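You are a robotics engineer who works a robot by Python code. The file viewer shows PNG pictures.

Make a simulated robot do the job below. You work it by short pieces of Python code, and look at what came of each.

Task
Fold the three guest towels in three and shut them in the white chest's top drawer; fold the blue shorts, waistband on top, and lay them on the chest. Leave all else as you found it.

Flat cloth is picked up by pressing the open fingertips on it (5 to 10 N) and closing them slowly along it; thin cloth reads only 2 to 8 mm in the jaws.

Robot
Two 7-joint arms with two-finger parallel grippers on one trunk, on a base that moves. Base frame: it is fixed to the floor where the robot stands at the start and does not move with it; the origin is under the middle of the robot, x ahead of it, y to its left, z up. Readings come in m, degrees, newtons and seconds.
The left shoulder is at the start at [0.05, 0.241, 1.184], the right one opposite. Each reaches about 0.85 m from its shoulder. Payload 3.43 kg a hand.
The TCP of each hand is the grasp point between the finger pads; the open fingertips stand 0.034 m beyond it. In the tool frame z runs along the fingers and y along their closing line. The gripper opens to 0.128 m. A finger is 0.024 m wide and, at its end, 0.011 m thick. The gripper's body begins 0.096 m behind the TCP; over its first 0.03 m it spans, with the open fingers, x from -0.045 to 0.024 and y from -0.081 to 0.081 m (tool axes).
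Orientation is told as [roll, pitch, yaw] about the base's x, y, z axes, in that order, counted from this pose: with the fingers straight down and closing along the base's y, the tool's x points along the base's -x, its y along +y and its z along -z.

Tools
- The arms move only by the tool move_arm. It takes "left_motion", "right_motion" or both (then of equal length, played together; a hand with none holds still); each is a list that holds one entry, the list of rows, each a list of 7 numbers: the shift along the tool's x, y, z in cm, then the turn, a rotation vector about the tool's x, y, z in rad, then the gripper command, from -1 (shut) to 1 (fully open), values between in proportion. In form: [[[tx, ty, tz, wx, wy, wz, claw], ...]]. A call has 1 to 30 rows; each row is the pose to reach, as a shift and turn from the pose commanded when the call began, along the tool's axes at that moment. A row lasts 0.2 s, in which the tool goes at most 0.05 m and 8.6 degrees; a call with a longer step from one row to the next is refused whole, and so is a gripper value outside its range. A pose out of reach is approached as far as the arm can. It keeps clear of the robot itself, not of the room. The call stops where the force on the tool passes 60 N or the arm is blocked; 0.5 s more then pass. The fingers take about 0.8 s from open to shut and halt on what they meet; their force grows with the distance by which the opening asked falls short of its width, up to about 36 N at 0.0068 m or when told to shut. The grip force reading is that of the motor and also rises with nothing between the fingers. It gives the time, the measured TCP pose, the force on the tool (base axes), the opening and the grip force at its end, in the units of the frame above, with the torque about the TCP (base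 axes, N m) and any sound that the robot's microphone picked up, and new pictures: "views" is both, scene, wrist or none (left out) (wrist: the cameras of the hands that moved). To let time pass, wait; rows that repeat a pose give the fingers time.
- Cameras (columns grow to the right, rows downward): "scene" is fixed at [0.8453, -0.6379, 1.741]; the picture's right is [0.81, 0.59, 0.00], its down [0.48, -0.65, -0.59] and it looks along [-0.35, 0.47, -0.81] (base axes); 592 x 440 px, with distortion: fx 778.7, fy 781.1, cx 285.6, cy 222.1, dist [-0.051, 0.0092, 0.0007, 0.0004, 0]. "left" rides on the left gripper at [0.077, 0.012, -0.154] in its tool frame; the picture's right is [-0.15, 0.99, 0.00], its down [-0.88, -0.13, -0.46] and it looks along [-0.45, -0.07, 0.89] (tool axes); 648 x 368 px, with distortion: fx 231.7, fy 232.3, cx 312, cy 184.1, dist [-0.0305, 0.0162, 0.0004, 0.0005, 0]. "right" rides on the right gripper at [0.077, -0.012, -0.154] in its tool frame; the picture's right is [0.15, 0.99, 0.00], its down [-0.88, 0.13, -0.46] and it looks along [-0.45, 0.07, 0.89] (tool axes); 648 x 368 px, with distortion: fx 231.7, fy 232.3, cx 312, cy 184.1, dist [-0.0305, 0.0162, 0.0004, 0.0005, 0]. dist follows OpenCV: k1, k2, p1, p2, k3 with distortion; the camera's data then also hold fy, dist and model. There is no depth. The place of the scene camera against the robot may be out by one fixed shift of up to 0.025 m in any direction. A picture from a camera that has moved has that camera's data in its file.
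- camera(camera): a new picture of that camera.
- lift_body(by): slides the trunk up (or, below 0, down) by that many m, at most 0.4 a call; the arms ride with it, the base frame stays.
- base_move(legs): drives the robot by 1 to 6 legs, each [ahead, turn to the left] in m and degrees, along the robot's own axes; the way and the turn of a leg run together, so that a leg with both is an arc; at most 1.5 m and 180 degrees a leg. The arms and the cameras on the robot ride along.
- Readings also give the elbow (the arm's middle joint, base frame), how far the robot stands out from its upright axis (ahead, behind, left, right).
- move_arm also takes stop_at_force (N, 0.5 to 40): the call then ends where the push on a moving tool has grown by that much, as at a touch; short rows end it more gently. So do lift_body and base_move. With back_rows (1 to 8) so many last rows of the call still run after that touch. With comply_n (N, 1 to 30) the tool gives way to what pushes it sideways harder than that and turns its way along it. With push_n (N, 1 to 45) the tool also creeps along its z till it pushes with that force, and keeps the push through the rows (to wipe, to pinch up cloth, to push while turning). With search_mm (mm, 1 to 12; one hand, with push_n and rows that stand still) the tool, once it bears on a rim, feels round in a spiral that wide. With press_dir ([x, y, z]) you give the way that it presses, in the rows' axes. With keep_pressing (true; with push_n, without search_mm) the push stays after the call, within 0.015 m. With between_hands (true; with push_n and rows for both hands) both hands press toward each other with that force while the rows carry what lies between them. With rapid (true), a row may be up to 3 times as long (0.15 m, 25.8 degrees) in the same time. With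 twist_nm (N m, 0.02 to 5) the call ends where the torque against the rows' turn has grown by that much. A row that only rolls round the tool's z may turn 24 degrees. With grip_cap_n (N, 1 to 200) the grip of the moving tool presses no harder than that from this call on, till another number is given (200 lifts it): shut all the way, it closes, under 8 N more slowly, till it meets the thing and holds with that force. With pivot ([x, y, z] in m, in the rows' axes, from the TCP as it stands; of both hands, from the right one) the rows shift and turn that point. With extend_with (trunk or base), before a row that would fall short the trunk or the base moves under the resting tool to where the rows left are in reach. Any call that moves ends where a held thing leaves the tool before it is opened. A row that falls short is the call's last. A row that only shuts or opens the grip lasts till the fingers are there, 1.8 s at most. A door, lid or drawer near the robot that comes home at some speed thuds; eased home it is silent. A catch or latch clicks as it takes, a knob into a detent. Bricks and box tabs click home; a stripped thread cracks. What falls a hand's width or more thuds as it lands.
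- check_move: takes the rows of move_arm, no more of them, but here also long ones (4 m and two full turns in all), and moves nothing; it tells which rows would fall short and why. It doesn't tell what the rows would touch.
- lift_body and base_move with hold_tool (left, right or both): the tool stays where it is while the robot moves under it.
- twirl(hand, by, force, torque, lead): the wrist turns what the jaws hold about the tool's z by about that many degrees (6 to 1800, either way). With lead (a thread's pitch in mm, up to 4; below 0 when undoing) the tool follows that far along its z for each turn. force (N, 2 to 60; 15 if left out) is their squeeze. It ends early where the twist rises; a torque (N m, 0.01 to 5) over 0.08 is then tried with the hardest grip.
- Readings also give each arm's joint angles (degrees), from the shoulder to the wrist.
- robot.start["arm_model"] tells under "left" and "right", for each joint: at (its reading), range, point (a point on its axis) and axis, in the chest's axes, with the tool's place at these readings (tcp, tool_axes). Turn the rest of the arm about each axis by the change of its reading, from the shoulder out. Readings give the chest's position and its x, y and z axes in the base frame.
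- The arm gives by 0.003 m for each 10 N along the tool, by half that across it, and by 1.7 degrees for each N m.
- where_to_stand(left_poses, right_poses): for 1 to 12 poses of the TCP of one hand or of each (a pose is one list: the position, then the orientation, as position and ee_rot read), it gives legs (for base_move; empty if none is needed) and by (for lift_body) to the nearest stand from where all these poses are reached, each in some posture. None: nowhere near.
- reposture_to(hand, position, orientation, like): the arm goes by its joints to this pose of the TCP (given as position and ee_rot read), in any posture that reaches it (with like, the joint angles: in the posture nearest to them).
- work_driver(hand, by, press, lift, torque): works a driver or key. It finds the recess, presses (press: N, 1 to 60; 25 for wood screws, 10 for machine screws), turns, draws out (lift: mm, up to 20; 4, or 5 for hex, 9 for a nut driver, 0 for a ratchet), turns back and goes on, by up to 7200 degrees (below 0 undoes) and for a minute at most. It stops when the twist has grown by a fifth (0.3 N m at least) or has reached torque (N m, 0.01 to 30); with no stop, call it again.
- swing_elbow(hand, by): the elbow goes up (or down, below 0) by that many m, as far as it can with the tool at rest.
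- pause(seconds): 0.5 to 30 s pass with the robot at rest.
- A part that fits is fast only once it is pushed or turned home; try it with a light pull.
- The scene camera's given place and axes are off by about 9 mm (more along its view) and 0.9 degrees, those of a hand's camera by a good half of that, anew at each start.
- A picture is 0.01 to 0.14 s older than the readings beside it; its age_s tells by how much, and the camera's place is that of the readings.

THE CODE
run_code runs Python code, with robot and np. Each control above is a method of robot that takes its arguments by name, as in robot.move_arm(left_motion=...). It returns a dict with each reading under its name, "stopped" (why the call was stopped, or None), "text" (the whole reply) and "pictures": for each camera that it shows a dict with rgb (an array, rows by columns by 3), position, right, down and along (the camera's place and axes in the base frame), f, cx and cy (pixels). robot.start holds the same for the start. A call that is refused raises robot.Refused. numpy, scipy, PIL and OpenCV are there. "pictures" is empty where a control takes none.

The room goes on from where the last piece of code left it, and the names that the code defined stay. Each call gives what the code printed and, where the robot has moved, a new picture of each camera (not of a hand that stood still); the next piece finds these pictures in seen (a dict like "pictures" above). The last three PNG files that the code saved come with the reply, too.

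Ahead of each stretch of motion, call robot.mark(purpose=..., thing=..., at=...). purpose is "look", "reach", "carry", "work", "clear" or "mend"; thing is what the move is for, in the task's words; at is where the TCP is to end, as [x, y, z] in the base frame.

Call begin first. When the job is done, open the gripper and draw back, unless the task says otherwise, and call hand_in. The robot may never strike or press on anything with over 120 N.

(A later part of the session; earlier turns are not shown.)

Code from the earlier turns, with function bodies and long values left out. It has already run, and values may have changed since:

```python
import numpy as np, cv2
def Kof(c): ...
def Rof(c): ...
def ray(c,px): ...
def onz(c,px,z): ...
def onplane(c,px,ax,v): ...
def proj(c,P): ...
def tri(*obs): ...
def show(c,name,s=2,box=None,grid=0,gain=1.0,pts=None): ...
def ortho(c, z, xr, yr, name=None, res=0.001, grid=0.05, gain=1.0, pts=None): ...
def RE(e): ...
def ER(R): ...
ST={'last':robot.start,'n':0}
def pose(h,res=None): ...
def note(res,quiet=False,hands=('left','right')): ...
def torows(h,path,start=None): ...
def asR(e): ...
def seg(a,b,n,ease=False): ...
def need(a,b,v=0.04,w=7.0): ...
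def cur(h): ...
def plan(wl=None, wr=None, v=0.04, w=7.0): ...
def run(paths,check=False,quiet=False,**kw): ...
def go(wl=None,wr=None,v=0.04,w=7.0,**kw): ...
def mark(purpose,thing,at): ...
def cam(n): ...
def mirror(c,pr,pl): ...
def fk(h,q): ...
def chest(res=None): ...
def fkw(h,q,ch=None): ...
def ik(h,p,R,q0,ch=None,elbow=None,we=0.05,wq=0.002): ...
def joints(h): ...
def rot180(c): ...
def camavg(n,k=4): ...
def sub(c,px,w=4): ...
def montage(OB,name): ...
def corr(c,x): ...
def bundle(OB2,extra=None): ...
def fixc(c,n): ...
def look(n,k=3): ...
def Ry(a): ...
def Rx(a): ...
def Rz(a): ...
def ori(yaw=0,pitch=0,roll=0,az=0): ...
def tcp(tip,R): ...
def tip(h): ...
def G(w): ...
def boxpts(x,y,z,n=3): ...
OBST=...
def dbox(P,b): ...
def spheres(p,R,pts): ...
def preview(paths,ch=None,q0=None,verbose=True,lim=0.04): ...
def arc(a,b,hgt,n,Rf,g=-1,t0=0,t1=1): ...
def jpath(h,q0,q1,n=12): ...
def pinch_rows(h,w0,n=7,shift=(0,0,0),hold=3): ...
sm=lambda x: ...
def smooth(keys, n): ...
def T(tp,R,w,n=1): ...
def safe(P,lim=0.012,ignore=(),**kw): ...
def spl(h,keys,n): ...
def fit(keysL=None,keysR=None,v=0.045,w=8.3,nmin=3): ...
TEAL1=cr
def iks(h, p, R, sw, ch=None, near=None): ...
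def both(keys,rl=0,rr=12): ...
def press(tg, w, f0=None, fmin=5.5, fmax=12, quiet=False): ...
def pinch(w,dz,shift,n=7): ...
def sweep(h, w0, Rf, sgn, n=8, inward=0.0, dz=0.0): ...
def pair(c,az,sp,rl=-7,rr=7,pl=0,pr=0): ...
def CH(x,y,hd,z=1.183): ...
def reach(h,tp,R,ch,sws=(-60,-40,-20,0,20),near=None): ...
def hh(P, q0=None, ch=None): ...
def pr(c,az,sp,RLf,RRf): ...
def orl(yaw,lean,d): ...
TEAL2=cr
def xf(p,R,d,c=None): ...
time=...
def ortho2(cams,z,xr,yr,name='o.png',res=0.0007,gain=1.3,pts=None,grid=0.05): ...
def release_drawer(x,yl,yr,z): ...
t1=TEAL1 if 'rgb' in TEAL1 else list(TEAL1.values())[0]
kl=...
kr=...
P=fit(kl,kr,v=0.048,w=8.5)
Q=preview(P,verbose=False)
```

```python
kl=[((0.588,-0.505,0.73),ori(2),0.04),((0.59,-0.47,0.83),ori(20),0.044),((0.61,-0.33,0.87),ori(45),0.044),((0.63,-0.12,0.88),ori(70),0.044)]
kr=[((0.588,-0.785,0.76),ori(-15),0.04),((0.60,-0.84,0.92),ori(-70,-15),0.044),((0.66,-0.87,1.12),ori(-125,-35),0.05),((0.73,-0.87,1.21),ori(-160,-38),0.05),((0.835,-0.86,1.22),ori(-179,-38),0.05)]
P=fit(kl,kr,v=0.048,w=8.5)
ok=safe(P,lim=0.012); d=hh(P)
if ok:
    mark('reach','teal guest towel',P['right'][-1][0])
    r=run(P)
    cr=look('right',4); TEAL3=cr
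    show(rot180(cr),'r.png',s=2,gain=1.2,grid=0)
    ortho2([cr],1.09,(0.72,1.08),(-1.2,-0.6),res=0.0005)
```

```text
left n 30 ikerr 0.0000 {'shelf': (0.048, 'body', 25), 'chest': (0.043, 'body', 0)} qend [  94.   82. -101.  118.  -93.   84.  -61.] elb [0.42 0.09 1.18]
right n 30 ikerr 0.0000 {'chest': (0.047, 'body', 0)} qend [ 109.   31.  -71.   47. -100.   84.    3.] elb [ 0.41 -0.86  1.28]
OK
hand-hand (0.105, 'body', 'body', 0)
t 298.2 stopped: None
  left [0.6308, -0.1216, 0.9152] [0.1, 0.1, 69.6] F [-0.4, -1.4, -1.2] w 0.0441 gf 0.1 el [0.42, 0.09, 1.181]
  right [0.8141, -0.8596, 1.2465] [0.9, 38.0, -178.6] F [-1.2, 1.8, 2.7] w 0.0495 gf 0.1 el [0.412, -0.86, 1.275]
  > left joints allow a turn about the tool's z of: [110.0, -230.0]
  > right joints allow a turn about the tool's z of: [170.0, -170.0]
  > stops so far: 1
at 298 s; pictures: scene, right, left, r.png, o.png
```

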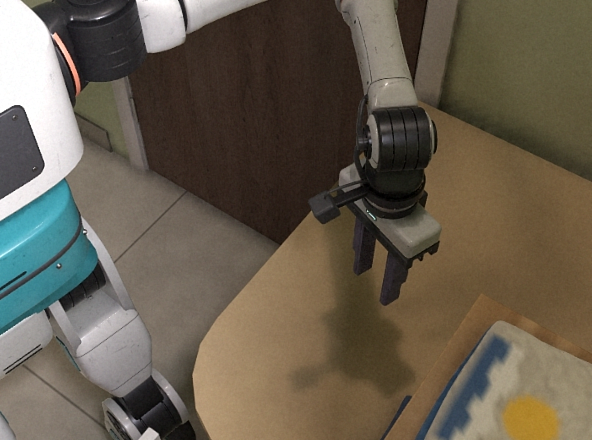

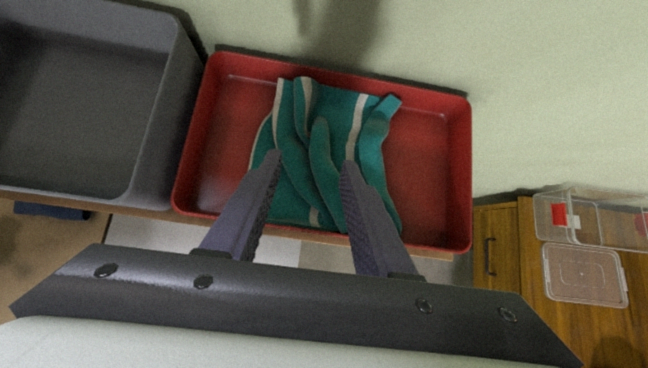

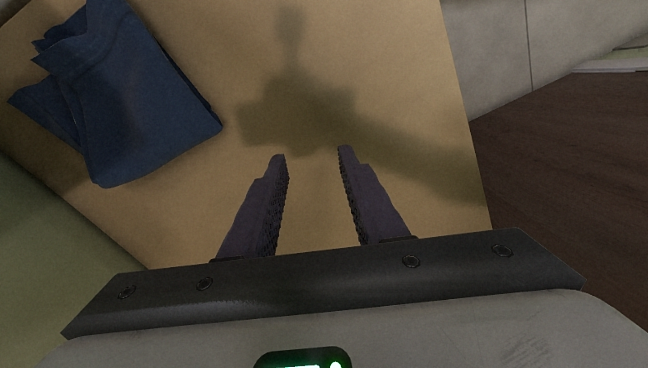

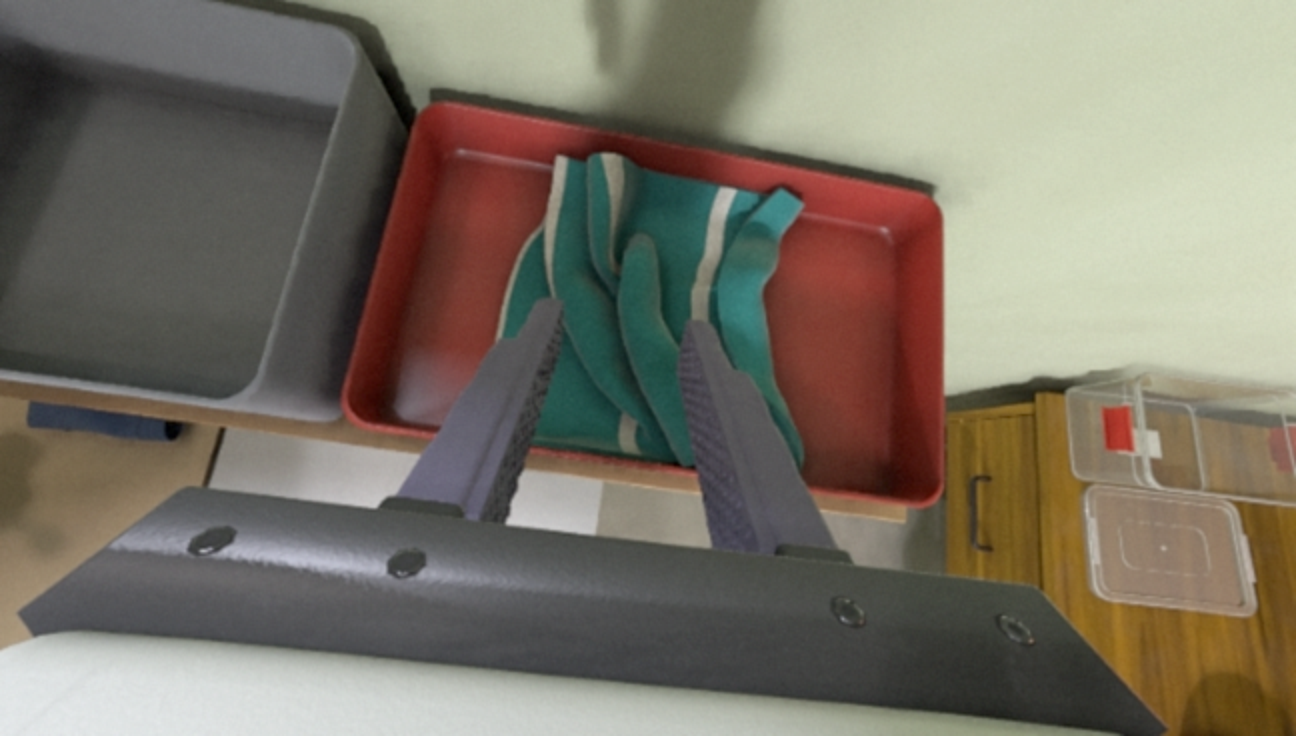

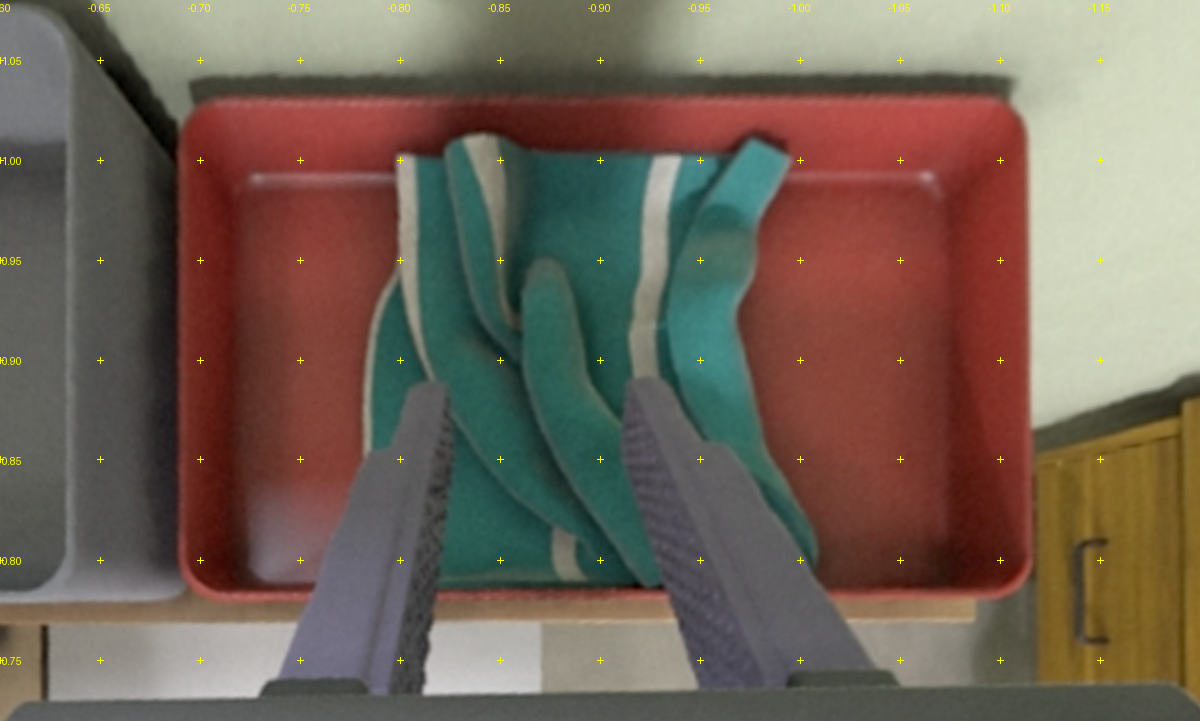

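```python
c3=rot180(TEAL3)
for nm,a,b in [('red rim FL',(350/2,420/2),(258,155)),('grey rim FR',(247/2,395/2),(231,171)),('pleat1',(560/2,157/2),(210,154)),('stripe',(728/2,188/2),(208,104)),('hole',(618/2,270/2),(223,115)),('corner R',(803/2,205/2),(200.5,88))]:
    print(nm,tri((c3,a),(TEAL2,b)))
# hem points seen in TEAL3, matched along the hem in TEAL2
hem2=[(255.5,138.5),(250,142),(244,146),(238,149.5),(233,151),(227,151.5),(219,153.5)]
for a in [(498/2,338/2),(505/2,300/2),(517/2,262/2)]:
    best=None
    for i in range(len(hem2)-1):
        for t in np.linspace(0,1,11):
            b=np.array(hem2[i])*(1-t)+np.array(hem2[i+1])*t; p,e=tri((c3,a),(TEAL2,b))
            if best is None or e[0]<best[1][0]: best=(p,e,b)
    print('hem',best)
for z in (1.085,1.09): print([onz(TEAL2,b,z).round(3).tolist() for b in hem2[:4]])
print('front rim',onz(c3,(560/2,452/2),1.125),onz(c3,(560/2,452/2),1.14))
ortho2([TEAL3,TEAL2,t1],1.087,(0.75,1.0),(-0.95,-0.70),res=0.0005)
```

```text
red rim FL (array([ 0.7843, -0.7156,  1.1254]), [0.0009, 0.0009])
grey rim FR (array([ 0.7888, -0.6857,  1.17  ]), [0.0008, 0.0008])
pleat1 (array([ 0.9947, -0.8028,  1.1006]), [0.0011, 0.0011])
stripe (array([ 0.9961, -0.9325,  1.0972]), [0.0006, 0.0006])
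hole (array([ 0.9122, -0.858 ,  1.1068]), [0.0009, 0.0009])
corner R (array([ 0.9923, -0.98  ,  1.11  ]), [0.009, 0.009])
hem (array([ 0.8561, -0.7817,  1.0805]), [0.0001, 0.0001], array([253.3, 139.9]))
hem (array([ 0.8844, -0.7816,  1.0814]), [0.0002, 0.0002], array([245.2, 145.2]))
hem (array([ 0.9151, -0.7843,  1.0808]), [0.0001, 0.0001], array([237.5 , 149.65]))
[[0.842, -0.778, 1.085], [0.861, -0.778, 1.085], [0.883, -0.779, 1.085], [0.906, -0.78, 1.085]]
[[0.835, -0.773, 1.09], [0.854, -0.774, 1.09], [0.875, -0.775, 1.09], [0.898, -0.776, 1.09]]
front rim [ 0.7835 -0.8406  1.125 ] [ 0.7835 -0.8412  1.14  ]
at 298 s; pictures: o.png
```

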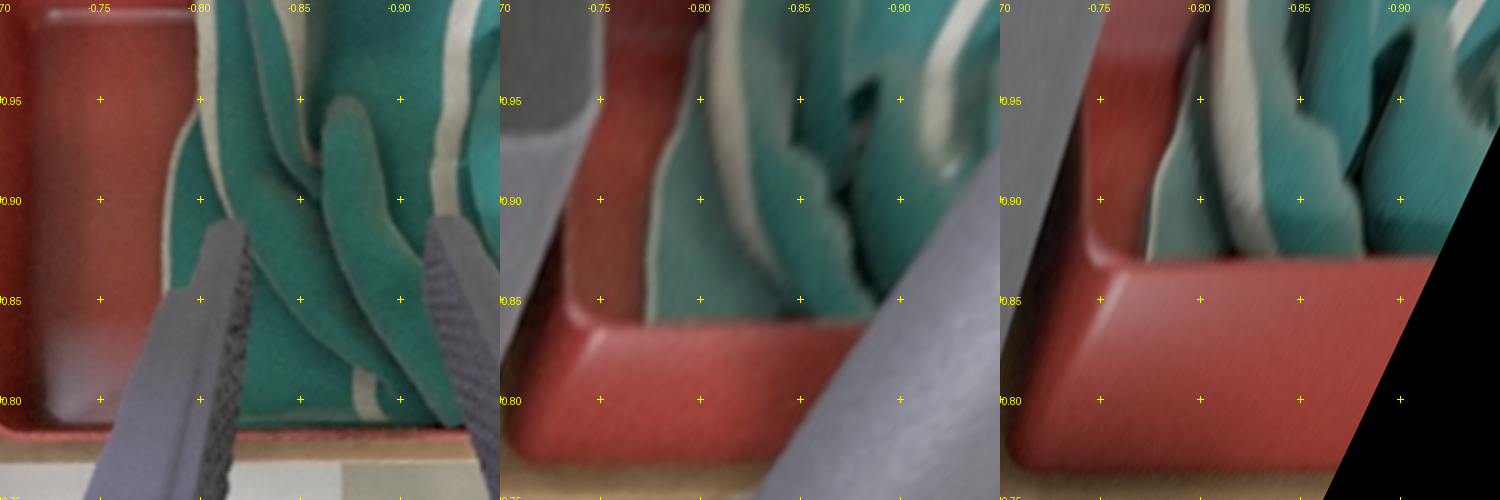

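```python
RR=ori(-180,-23); tR=np.array([0.827,-0.8095,1.086])
P=fit(None,[((0.826,-0.825,1.165),ori(-180,-28),0.044),(tR+[-0.002,0,0.018],RR,0.044)],v=0.03)
P['right']+=[P['right'][-1]]
if safe(P,lim=0.012,ignore=('tray',)):
    mark('reach','teal guest towel',tcp(tR,RR))
    r=run(P)
    cr=look('right',4); TEAL4=cr
    show(rot180(cr),'r.png',s=2,gain=1.2)
    ortho2([cr,TEAL3],1.082,(0.75,1.0),(-0.95,-0.70),res=0.0004,pts=[tR+[0,0.022,0],tR-[0,0.022,0]])
```

```text
right n 6 ikerr 0.0000 {'bins': (0.045, 'body', 4)} qend [ 101.   25.  -74.   47. -100.   89.    9.] elb [ 0.44 -0.84  1.24]
OK
t 299.8 stopped: None
  right [0.8118, -0.8094, 1.1348] [0.1, 23.2, 179.9] F [-2.2, 1.7, 0.6] w 0.0445 gf 0.1 el [0.44, -0.838, 1.243]
  > right joints allow a turn about the tool's z of: [160.0, -180.0]
  > stops so far: 1
at 300 s; pictures: scene, right, r.png, o.png
```

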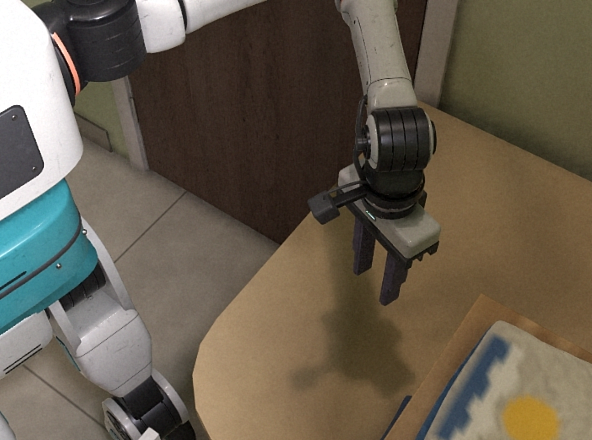

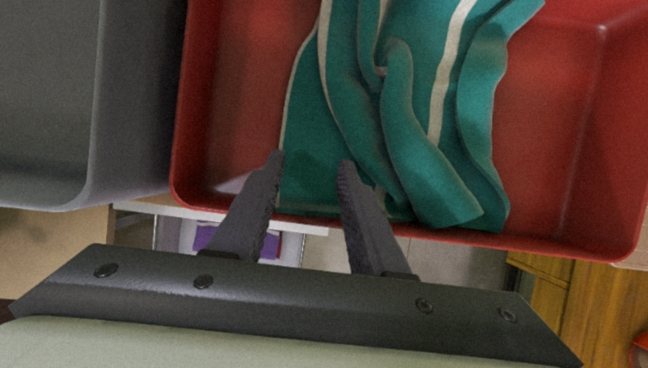

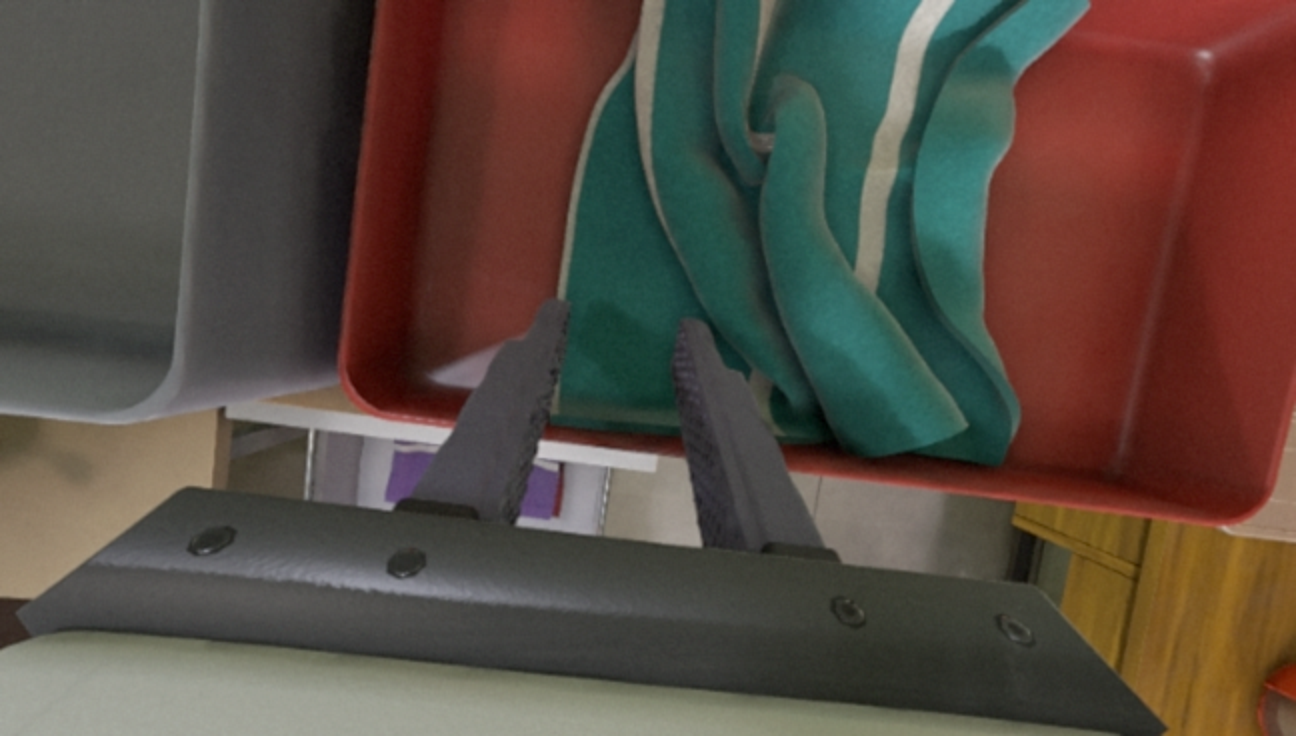

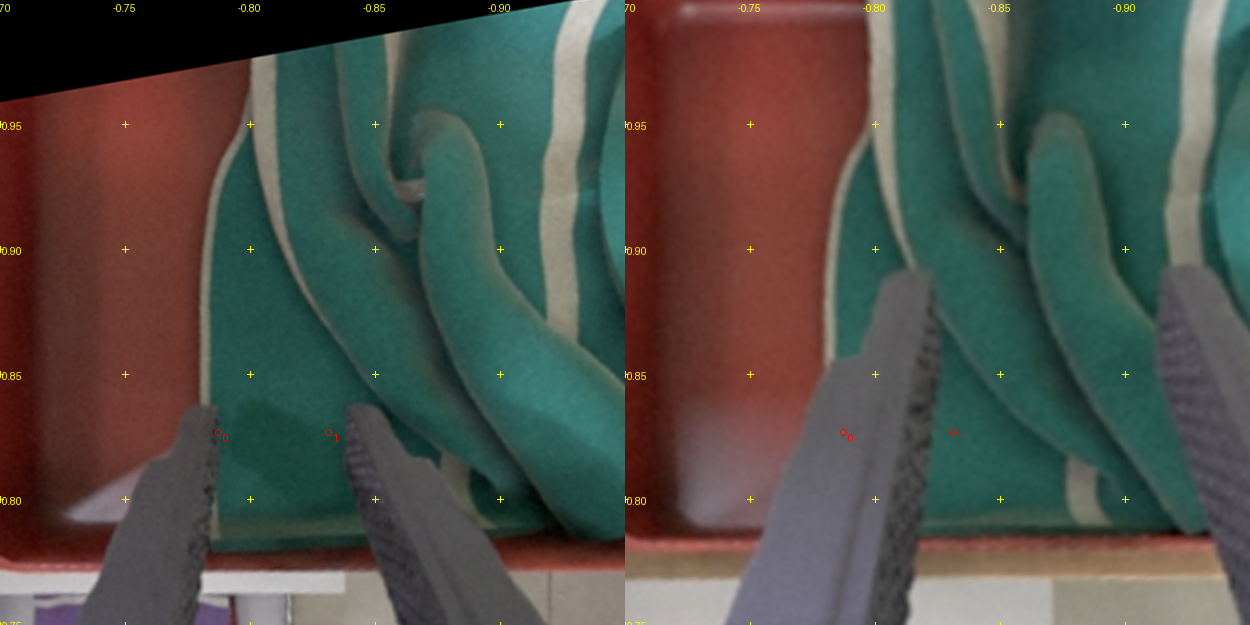

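```python
tR=np.array([0.826,-0.8078,1.0845])
f0=ST['last']['right_ft_force'][2]
r=go(None,[T(tR+[0,0,0.007],RR,0.044,2),T(tR,RR,0.044,2),T(tR,RR,0.044,2)],stop_at_force=12)
print(r['right_ft_force'][2]-f0,tip('right'))
cr=look('right'); show(rot180(cr),'r.png',s=3,box=(190,90,450,250),gain=1.4)
```

```text
t 301.2 stopped: None
  right [0.8124, -0.8082, 1.116] [-0.3, 22.9, 179.8] F [-0.6, 2.3, 2.6] w 0.0445 gf 0.1 el [0.439, -0.843, 1.232]
  > right joints allow a turn about the tool's z of: [160.0, -180.0]
  > stops so far: 1
2.0 [ 0.8256 -0.8081  1.0847]
at 301 s; pictures: scene, right, r.png
```

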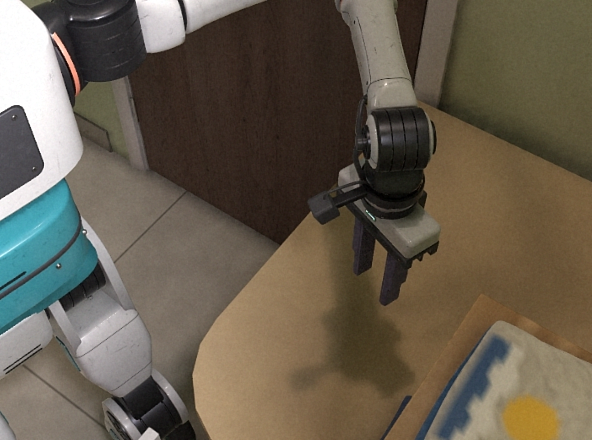

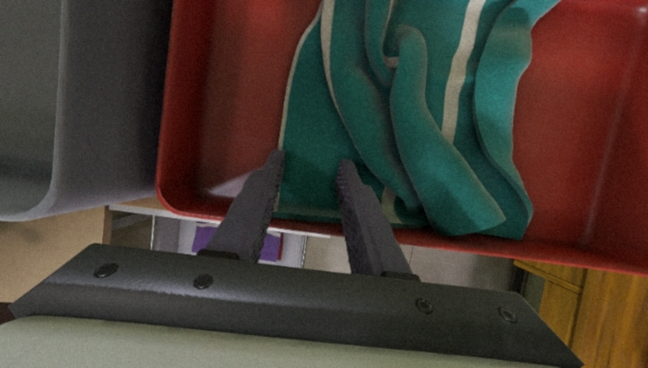

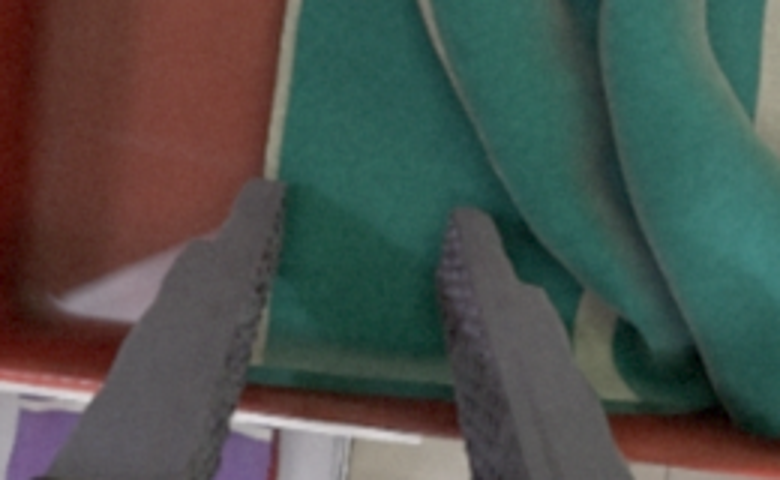

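```python
p,R=pose('right'); mark('work','teal guest towel',p+[0,-0.008,-0.003])
r=run({'right':[(p+[0,0,-0.0018],R,G(0.044)),(p+[0,0,-0.0035],R,G(0.044)),(p+[0,0,-0.0035],R,G(0.044)),(p+[0,0,-0.0035],R,G(0.044))]},stop_at_force=10)
F=r['right_ft_force'][2]-f0; print(F,tip('right'))
if 5<F<12:
    r=pinch({'right':0.044},{'right':float(np.clip(-(7.5-F)*0.0004,-0.001,0.001))},{'right':np.array([0,-0.008,0])})
    print(tip('right'))
cr=look('right'); show(rot180(cr),'r.png',s=2,gain=1.3)
```

```text
t 302.2 stopped: None
  right [0.8123, -0.808, 1.1134] [-0.3, 23.0, 179.8] F [-1.2, 2.0, 4.3] w 0.0445 gf 0.0 el [0.439, -0.844, 1.231]
  > right joints allow a turn about the tool's z of: [160.0, -180.0]
  > stops so far: 1
3.6999999999999997 [ 0.8256 -0.8079  1.0821]
at 302 s; pictures: scene, r.png
```

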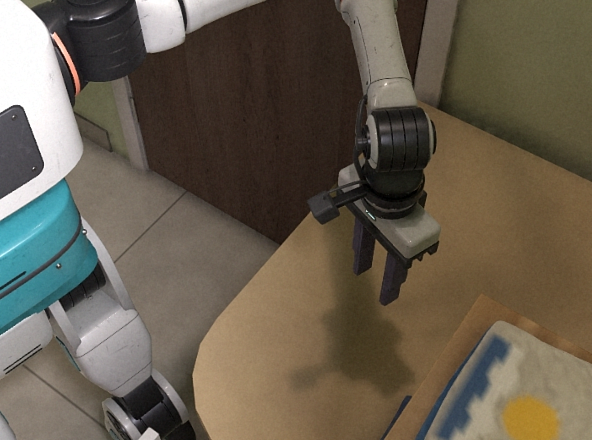

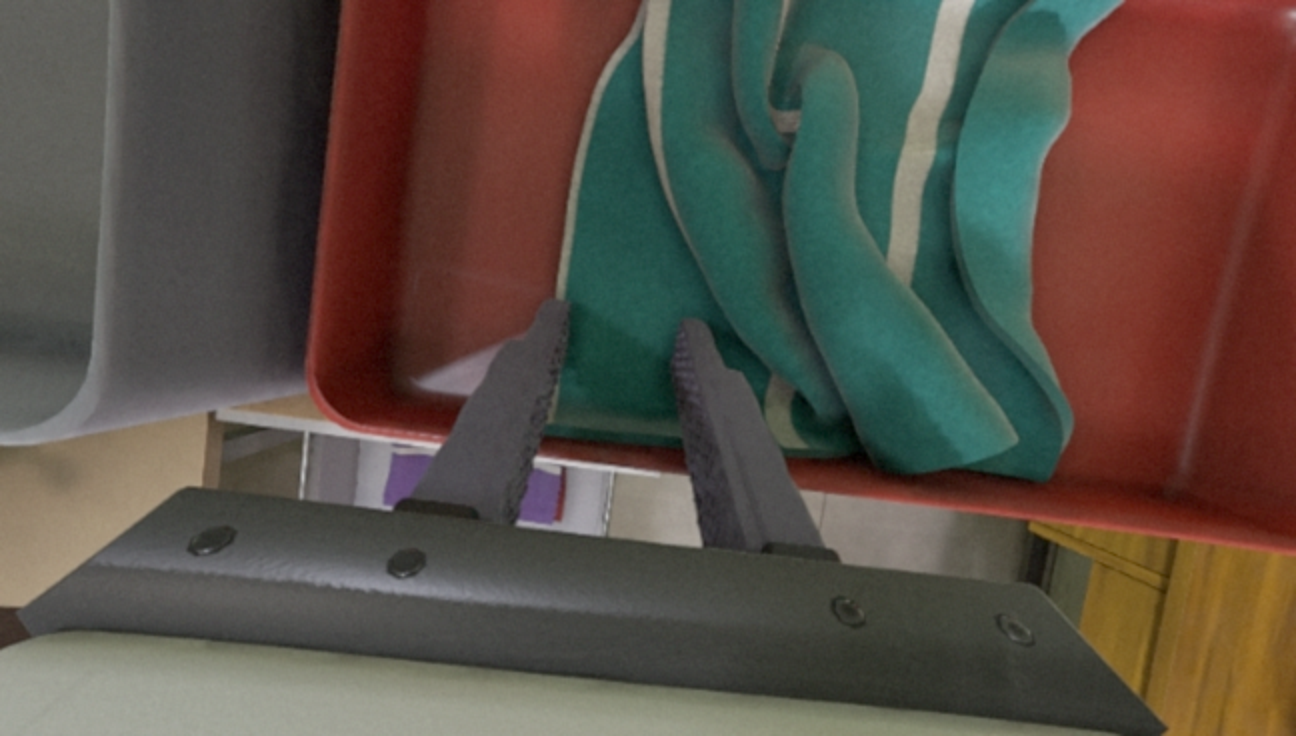

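```python
r=pinch({'right':0.044},{'right':-0.0022},{'right':np.array([0,-0.008,0])})
print(tip('right'))
cr=look('right'); show(rot180(cr),'r.png',s=2,gain=1.3)
```

```text
t 304.7 stopped: None
  right [0.8125, -0.8152, 1.1129] [-0.5, 23.1, 179.9] F [-0.7, 2.8, 5.0] w 0.0055 gf 4.8 el [0.438, -0.845, 1.23]
  > right joints allow a turn about the tool's z of: [160.0, -180.0]
  > stops so far: 1
[ 0.8258 -0.8149  1.0816]
at 305 s; pictures: scene, right, r.png
```

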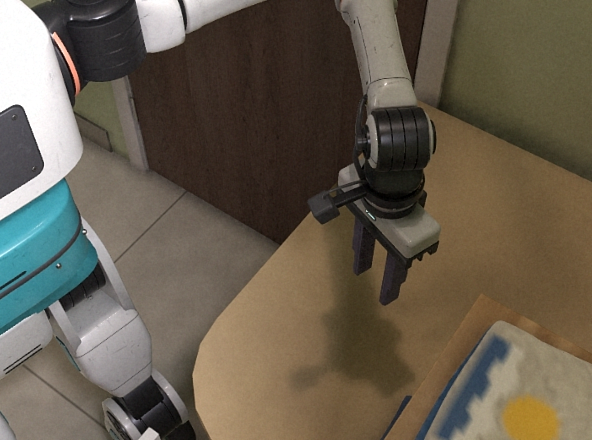

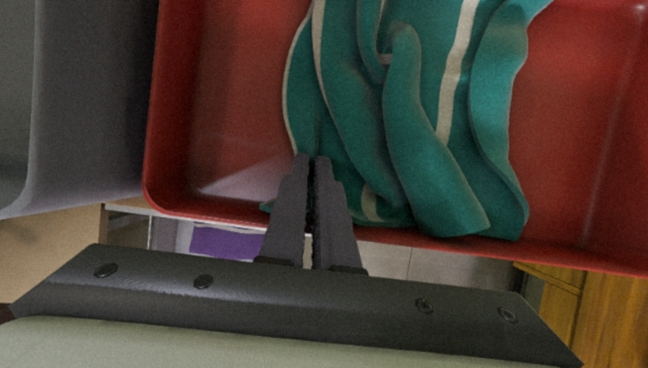

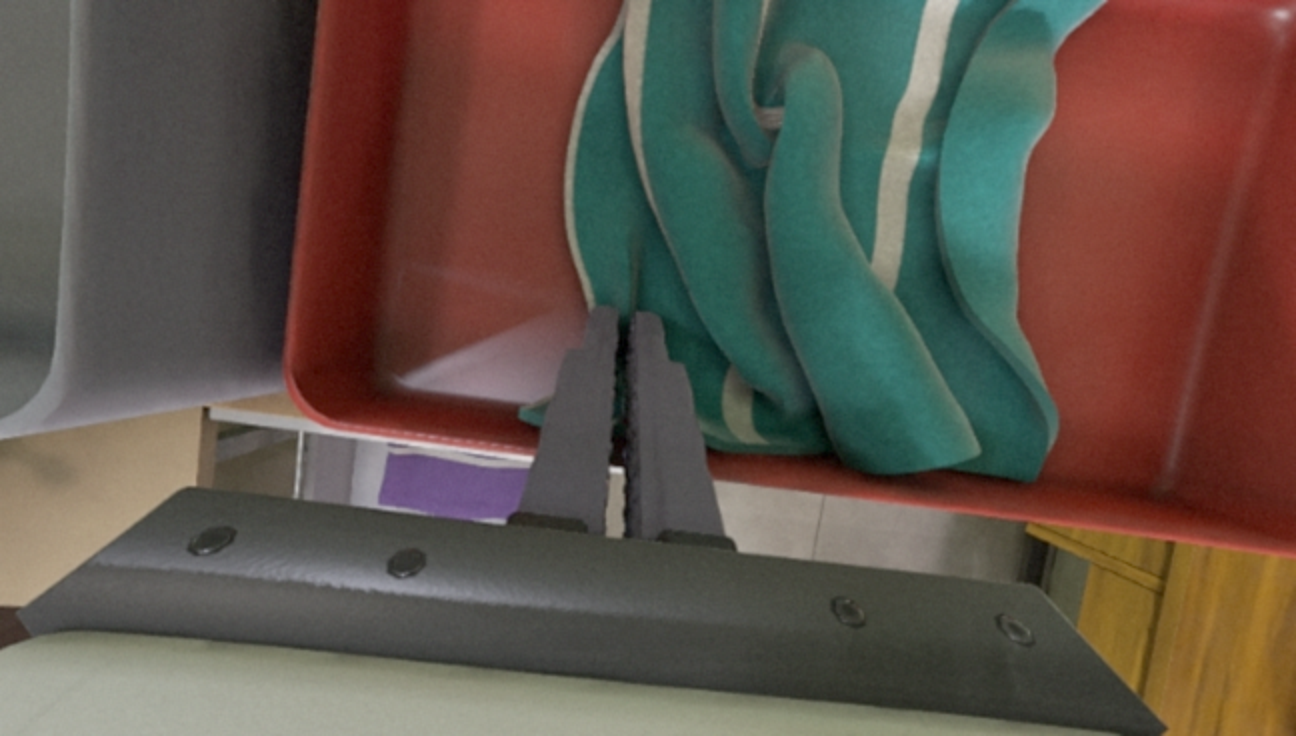

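```python
kr=[((0.827,-0.818,1.12),orl(-179,25,180),0),((0.83,-0.83,1.22),orl(-160,38,182),0),((0.82,-0.84,1.35),orl(-125,55,187),0),((0.79,-0.84,1.47),orl(-102,68,192),0),((0.73,-0.825,1.525),orl(-95,70,195),0),((0.64,-0.78,1.50),orl(-92,62,198),0)]
P=fit(None,kr,v=0.036)
ok=safe(P,lim=0.012,ignore=('tray',))
Q=preview(P,verbose=False)
for i in range(0,len(P['right']),3): print(i,Q['right'][i][0].round(),Q['right'][i][1][3].round(2))
if ok:
    mark('carry','teal guest towel',P['right'][-1][0])
    r=run({'right':P['right'][:9]})
    cr=look('right',1); show(rot180(cr),'a.png',s=2,gain=1.3)
    if r['right_grip_width']>0.002 and not r['stopped']:
        r=run({'right':P['right'][9:]})
    cr=look('right',1); show(rot180(cr),'r.png',s=2,gain=1.3)
```

```text
right n 23 ikerr 0.0000 {} qend [132.  44. -56.  66. -85.  96. -64.] elb [ 0.31 -0.9   1.35]
OK
0 [ 101.   27.  -74.   48. -100.   88.    8.] [ 0.44 -0.84  1.24]
3 [ 105.   29.  -73.   50. -100.   87.   -0.] [ 0.42 -0.85  1.26]
6 [ 109.   32.  -70.   54. -100.   84.  -14.] [ 0.41 -0.86  1.28]
9 [113.  36. -67.  56. -99.  81. -34.] [ 0.39 -0.88  1.29]
12 [117.  36. -64.  53. -96.  78. -54.] [ 0.38 -0.88  1.31]
15 [122.  36. -59.  48. -93.  77. -73.] [ 0.37 -0.87  1.33]
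18 [130.  37. -57.  49. -91.  85. -76.] [ 0.34 -0.87  1.35]
21 [132.  41. -57.  60. -87.  94. -68.] [ 0.32 -0.89  1.35]
t 307.1 stopped: None
  right [0.8037, -0.8372, 1.3034] [30.0, 36.8, -133.7] F [-2.4, 2.1, 1.3] w 0.0035 gf 35.9 el [0.396, -0.873, 1.286]
  > right joints allow a turn about the tool's z of: [200.0, -140.0]
  > stops so far: 1
t 311.2 stopped: None
  right [0.6118, -0.7906, 1.5158] [60.8, 17.8, -81.7] F [-3.0, 3.5, 2.1] w 0.0035 gf 36.2 el [0.313, -0.898, 1.345]
  > right joints allow a turn about the tool's z of: [230.0, -100.0]
  > stops so far: 1
at 311 s; pictures: scene, right, a.png, r.png
```

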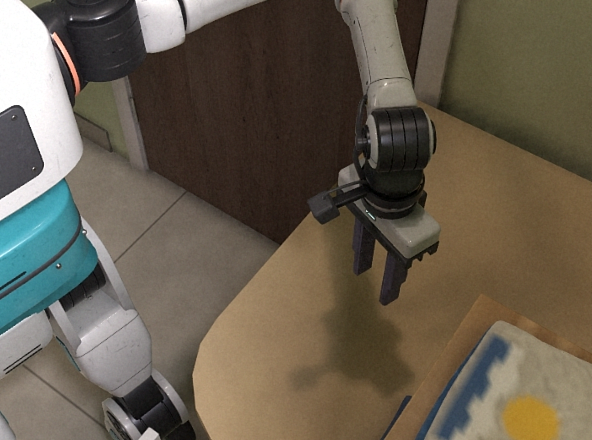

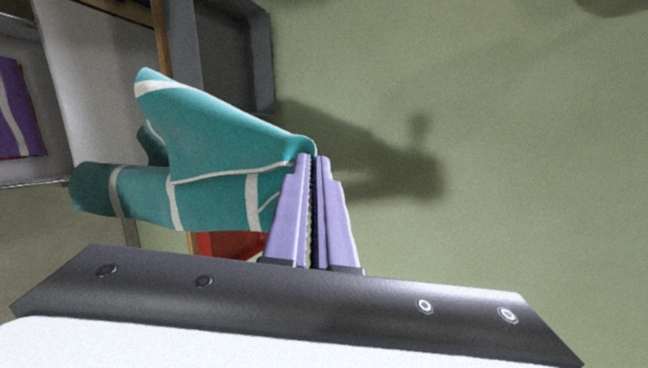

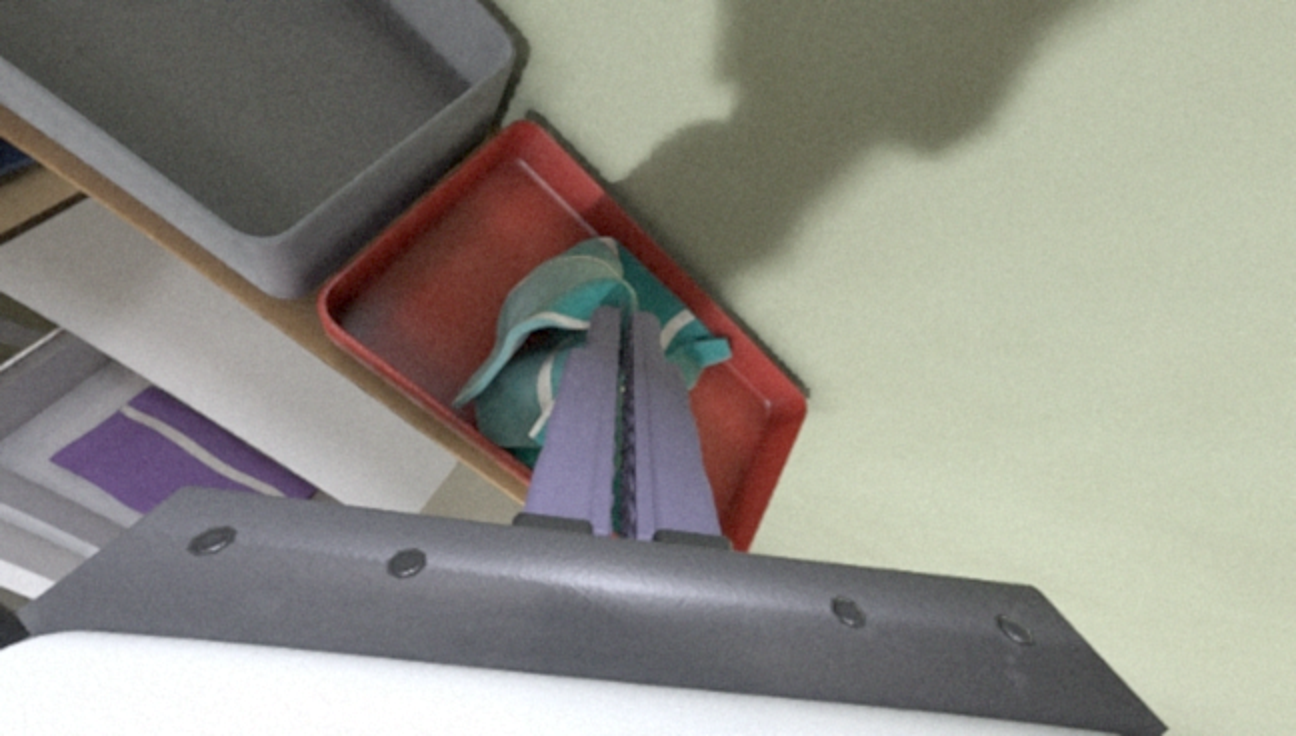

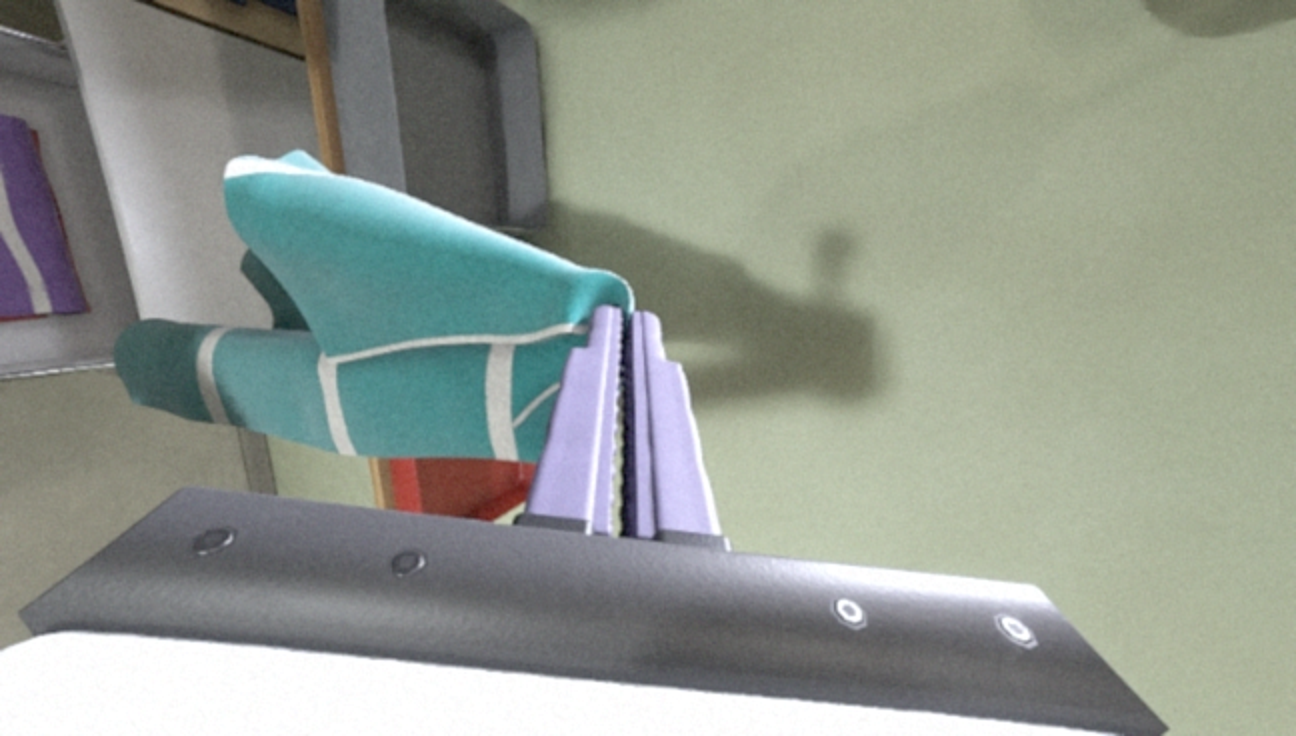

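```python
kr=[((0.635,-0.62,1.40),orl(-98,50,192),0),((0.66,-0.42,1.27),orl(-110,38,182),0)]
P=fit(None,kr,v=0.036)
ok=safe(P,lim=0.02)
if ok:
    mark('carry','teal guest towel',P['right'][-1][0])
    r=run(P)
    if not r['stopped']:
        d=26
        mark('carry','teal guest towel',xf(*pose('right'),d)[0])
        r=note(robot.base_move(legs=[[0,d]])); print(tip('left'),tip('right'),chest()[0],np.degrees(np.arctan2(chest()[1][1,0],chest()[1][0,0])))
    time.sleep(1.5)
    cs=look('scene',1); cr=look('right',1); cl=look('left',1)
    show(cs,'s.png',s=2,gain=1.2); show(rot180(cr),'r.png',s=2,gain=1.2); show(cl,'l.png',s=2,gain=1.2)
```

```text
right n 15 ikerr 0.0000 {} qend [128.   1. -75.  81. -90.  97.   1.] elb [ 0.43 -0.7   1.38]
OK
t 317.4 stopped: None
  right [0.6371, -0.4205, 1.2962] [35.7, 12.9, -105.3] F [-2.0, 2.8, 0.7] w 0.0035 gf 35.4 el [0.427, -0.7, 1.379]
  > right joints allow a turn about the tool's z of: [170.0, -170.0]
  > stops so far: 1
t 319.3 stopped: None
  left [0.4563, 0.0404, 0.9152] [0.1, 0.0, 96.2] F [-0.3, -0.4, -0.9] w 0.0441 gf 0.0 el [0.174, 0.139, 1.181]
  right [0.5936, -0.2256, 1.2963] [35.6, 13.5, -79.5] F [-2.5, 1.3, 1.3] w 0.0035 gf 35.5 el [0.528, -0.569, 1.378]
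  > stops so far: 1
[0.4562 0.0404 0.8812] [ 0.6119 -0.2156  1.2694] [ 0.1925 -0.4184  1.1815] 13.845855806260595
at 321 s; pictures: scene, right, left, s.png, r.png, l.png
```

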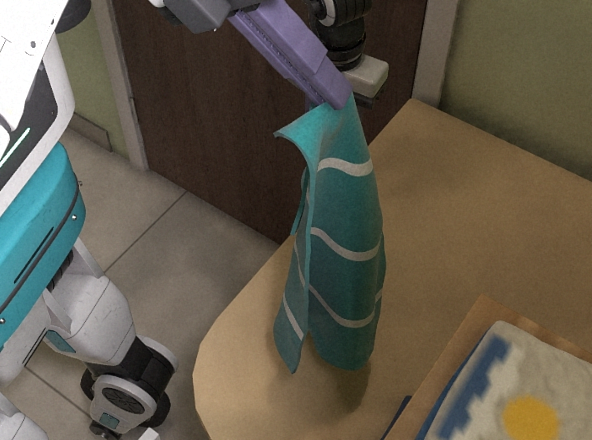

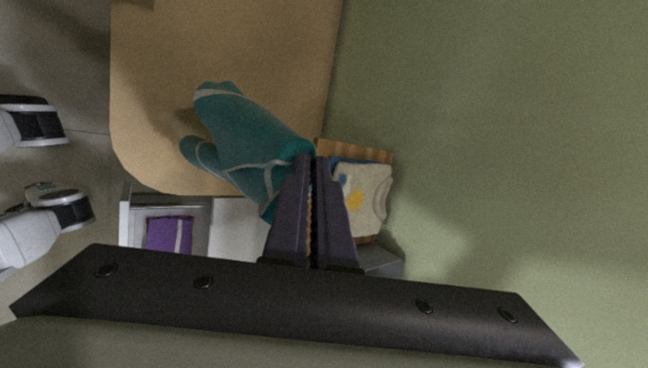

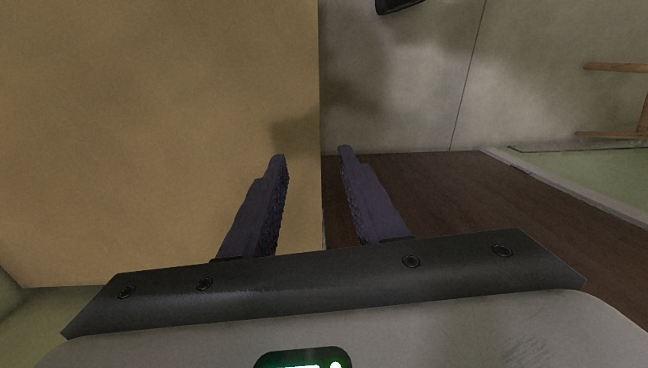

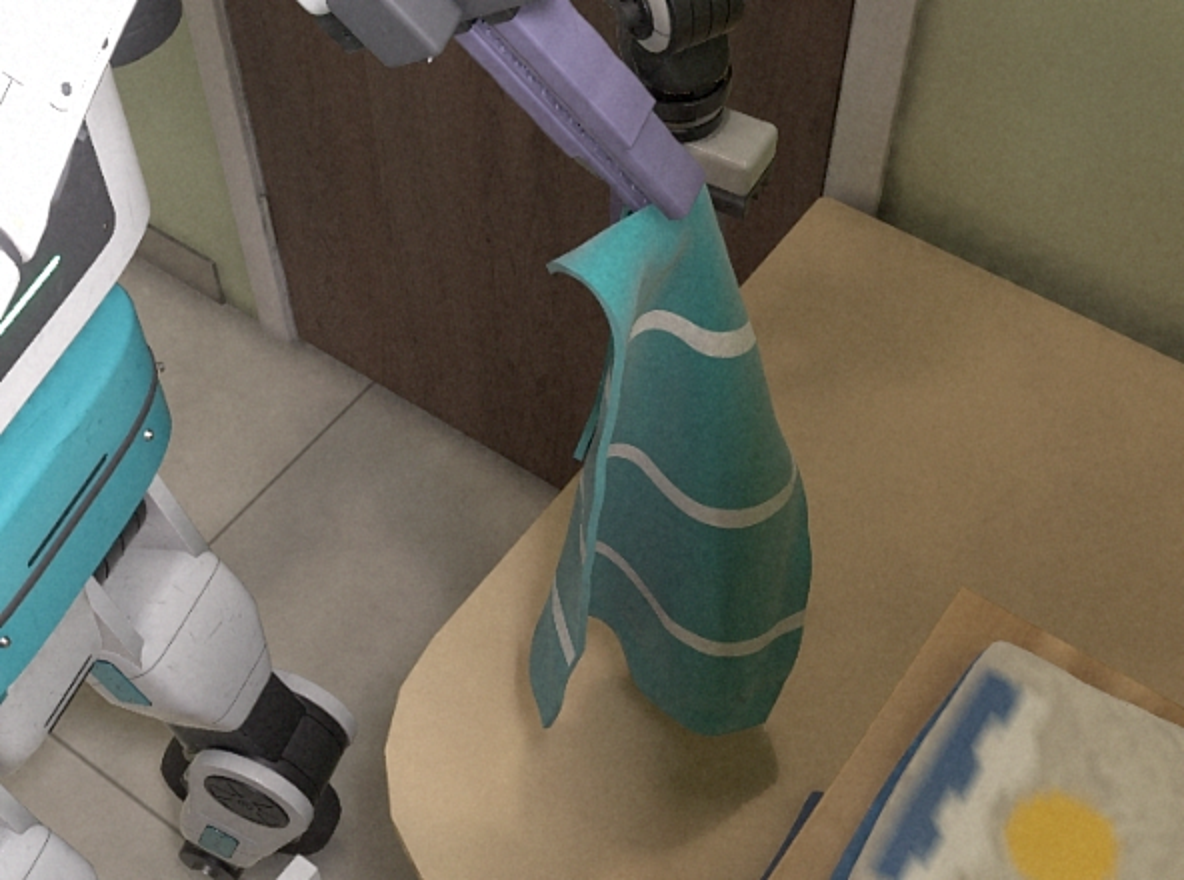

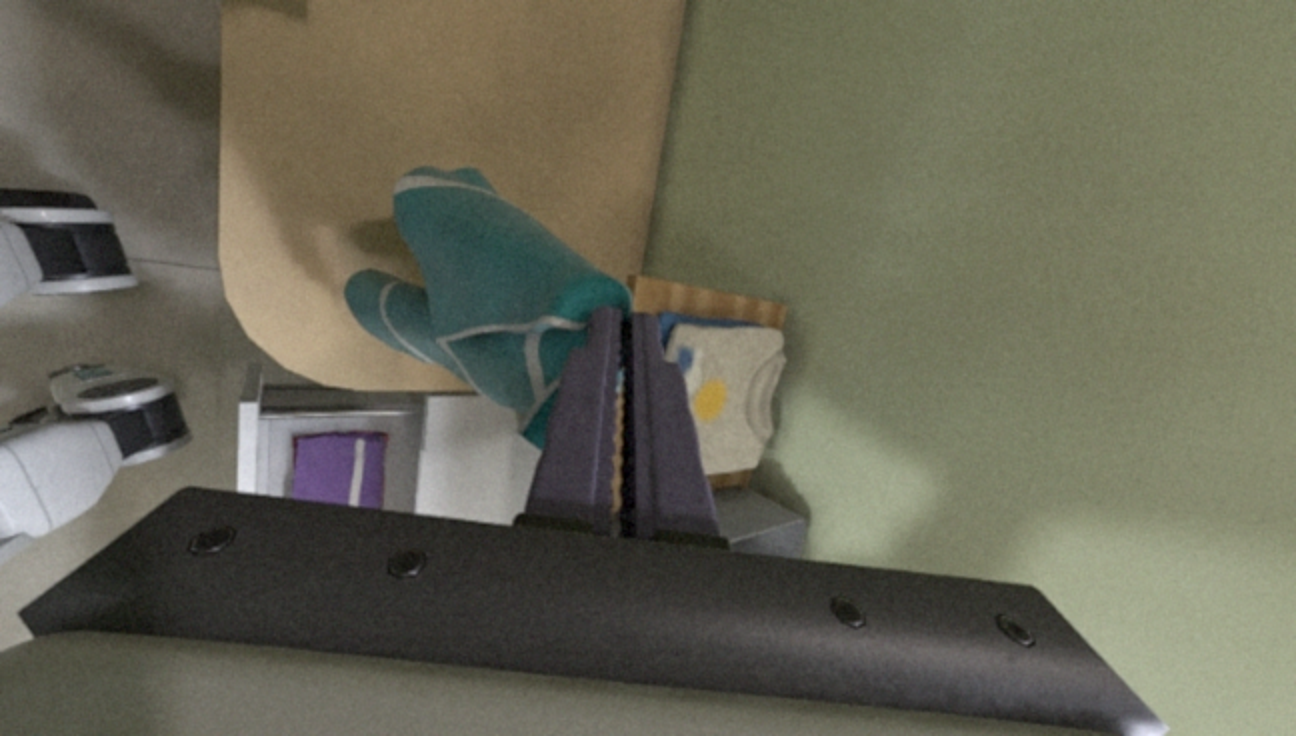

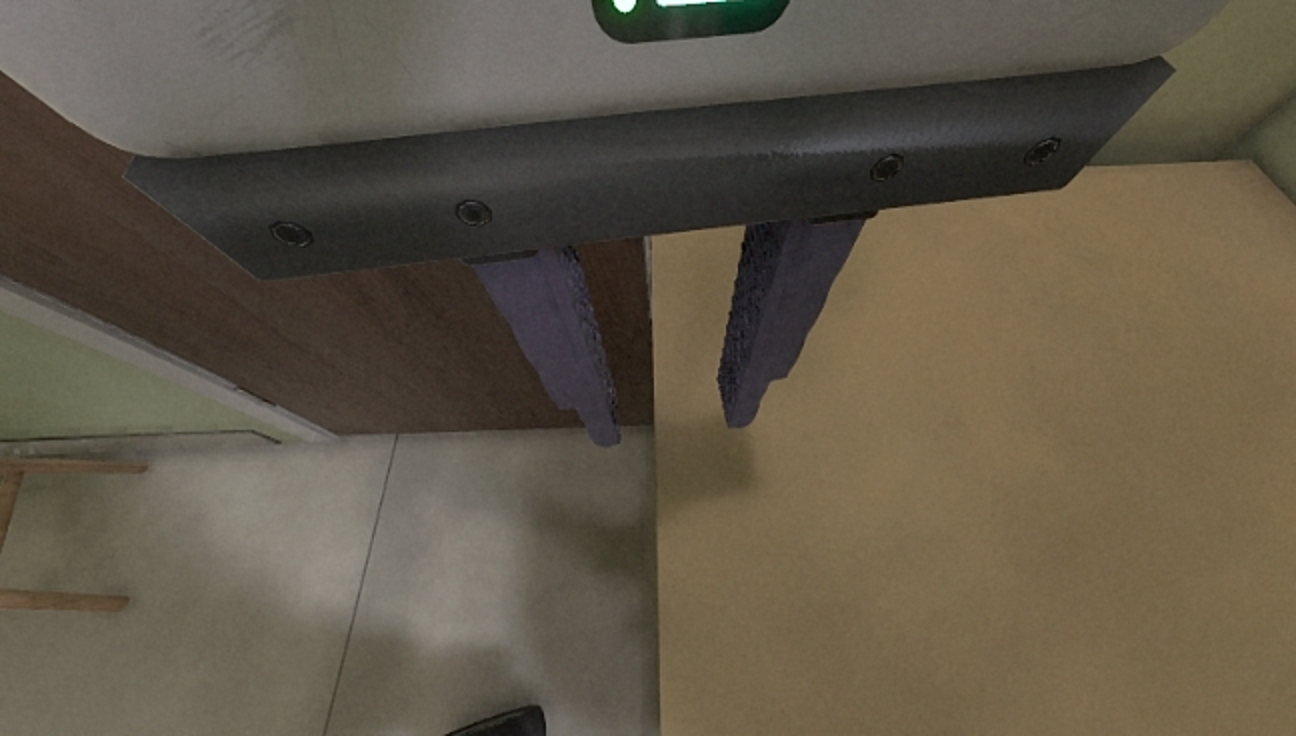

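```python
cs=look('scene',2); cr=look('right',2); c3=rot180(cr)
show(cs,'s.png',s=4,box=(240,70,420,390),gain=1.4,grid=20); show(c3,'r.png',s=6,box=(160,70,330,240),gain=1.4,grid=20)
print(tri((c3,(440/2,341/2)),(cs,(580/2,458/2))))
print('A',tri((c3,(522/2,435/2)),(cs,(549/2,266/2))))
```

```text
(array([ 0.5834, -0.2509,  1.111 ]), [0.0005, 0.0005])
A (array([ 0.5779, -0.2637,  1.2576]), [0.0014, 0.0014])
at 324 s; pictures: s.png, r.png
```

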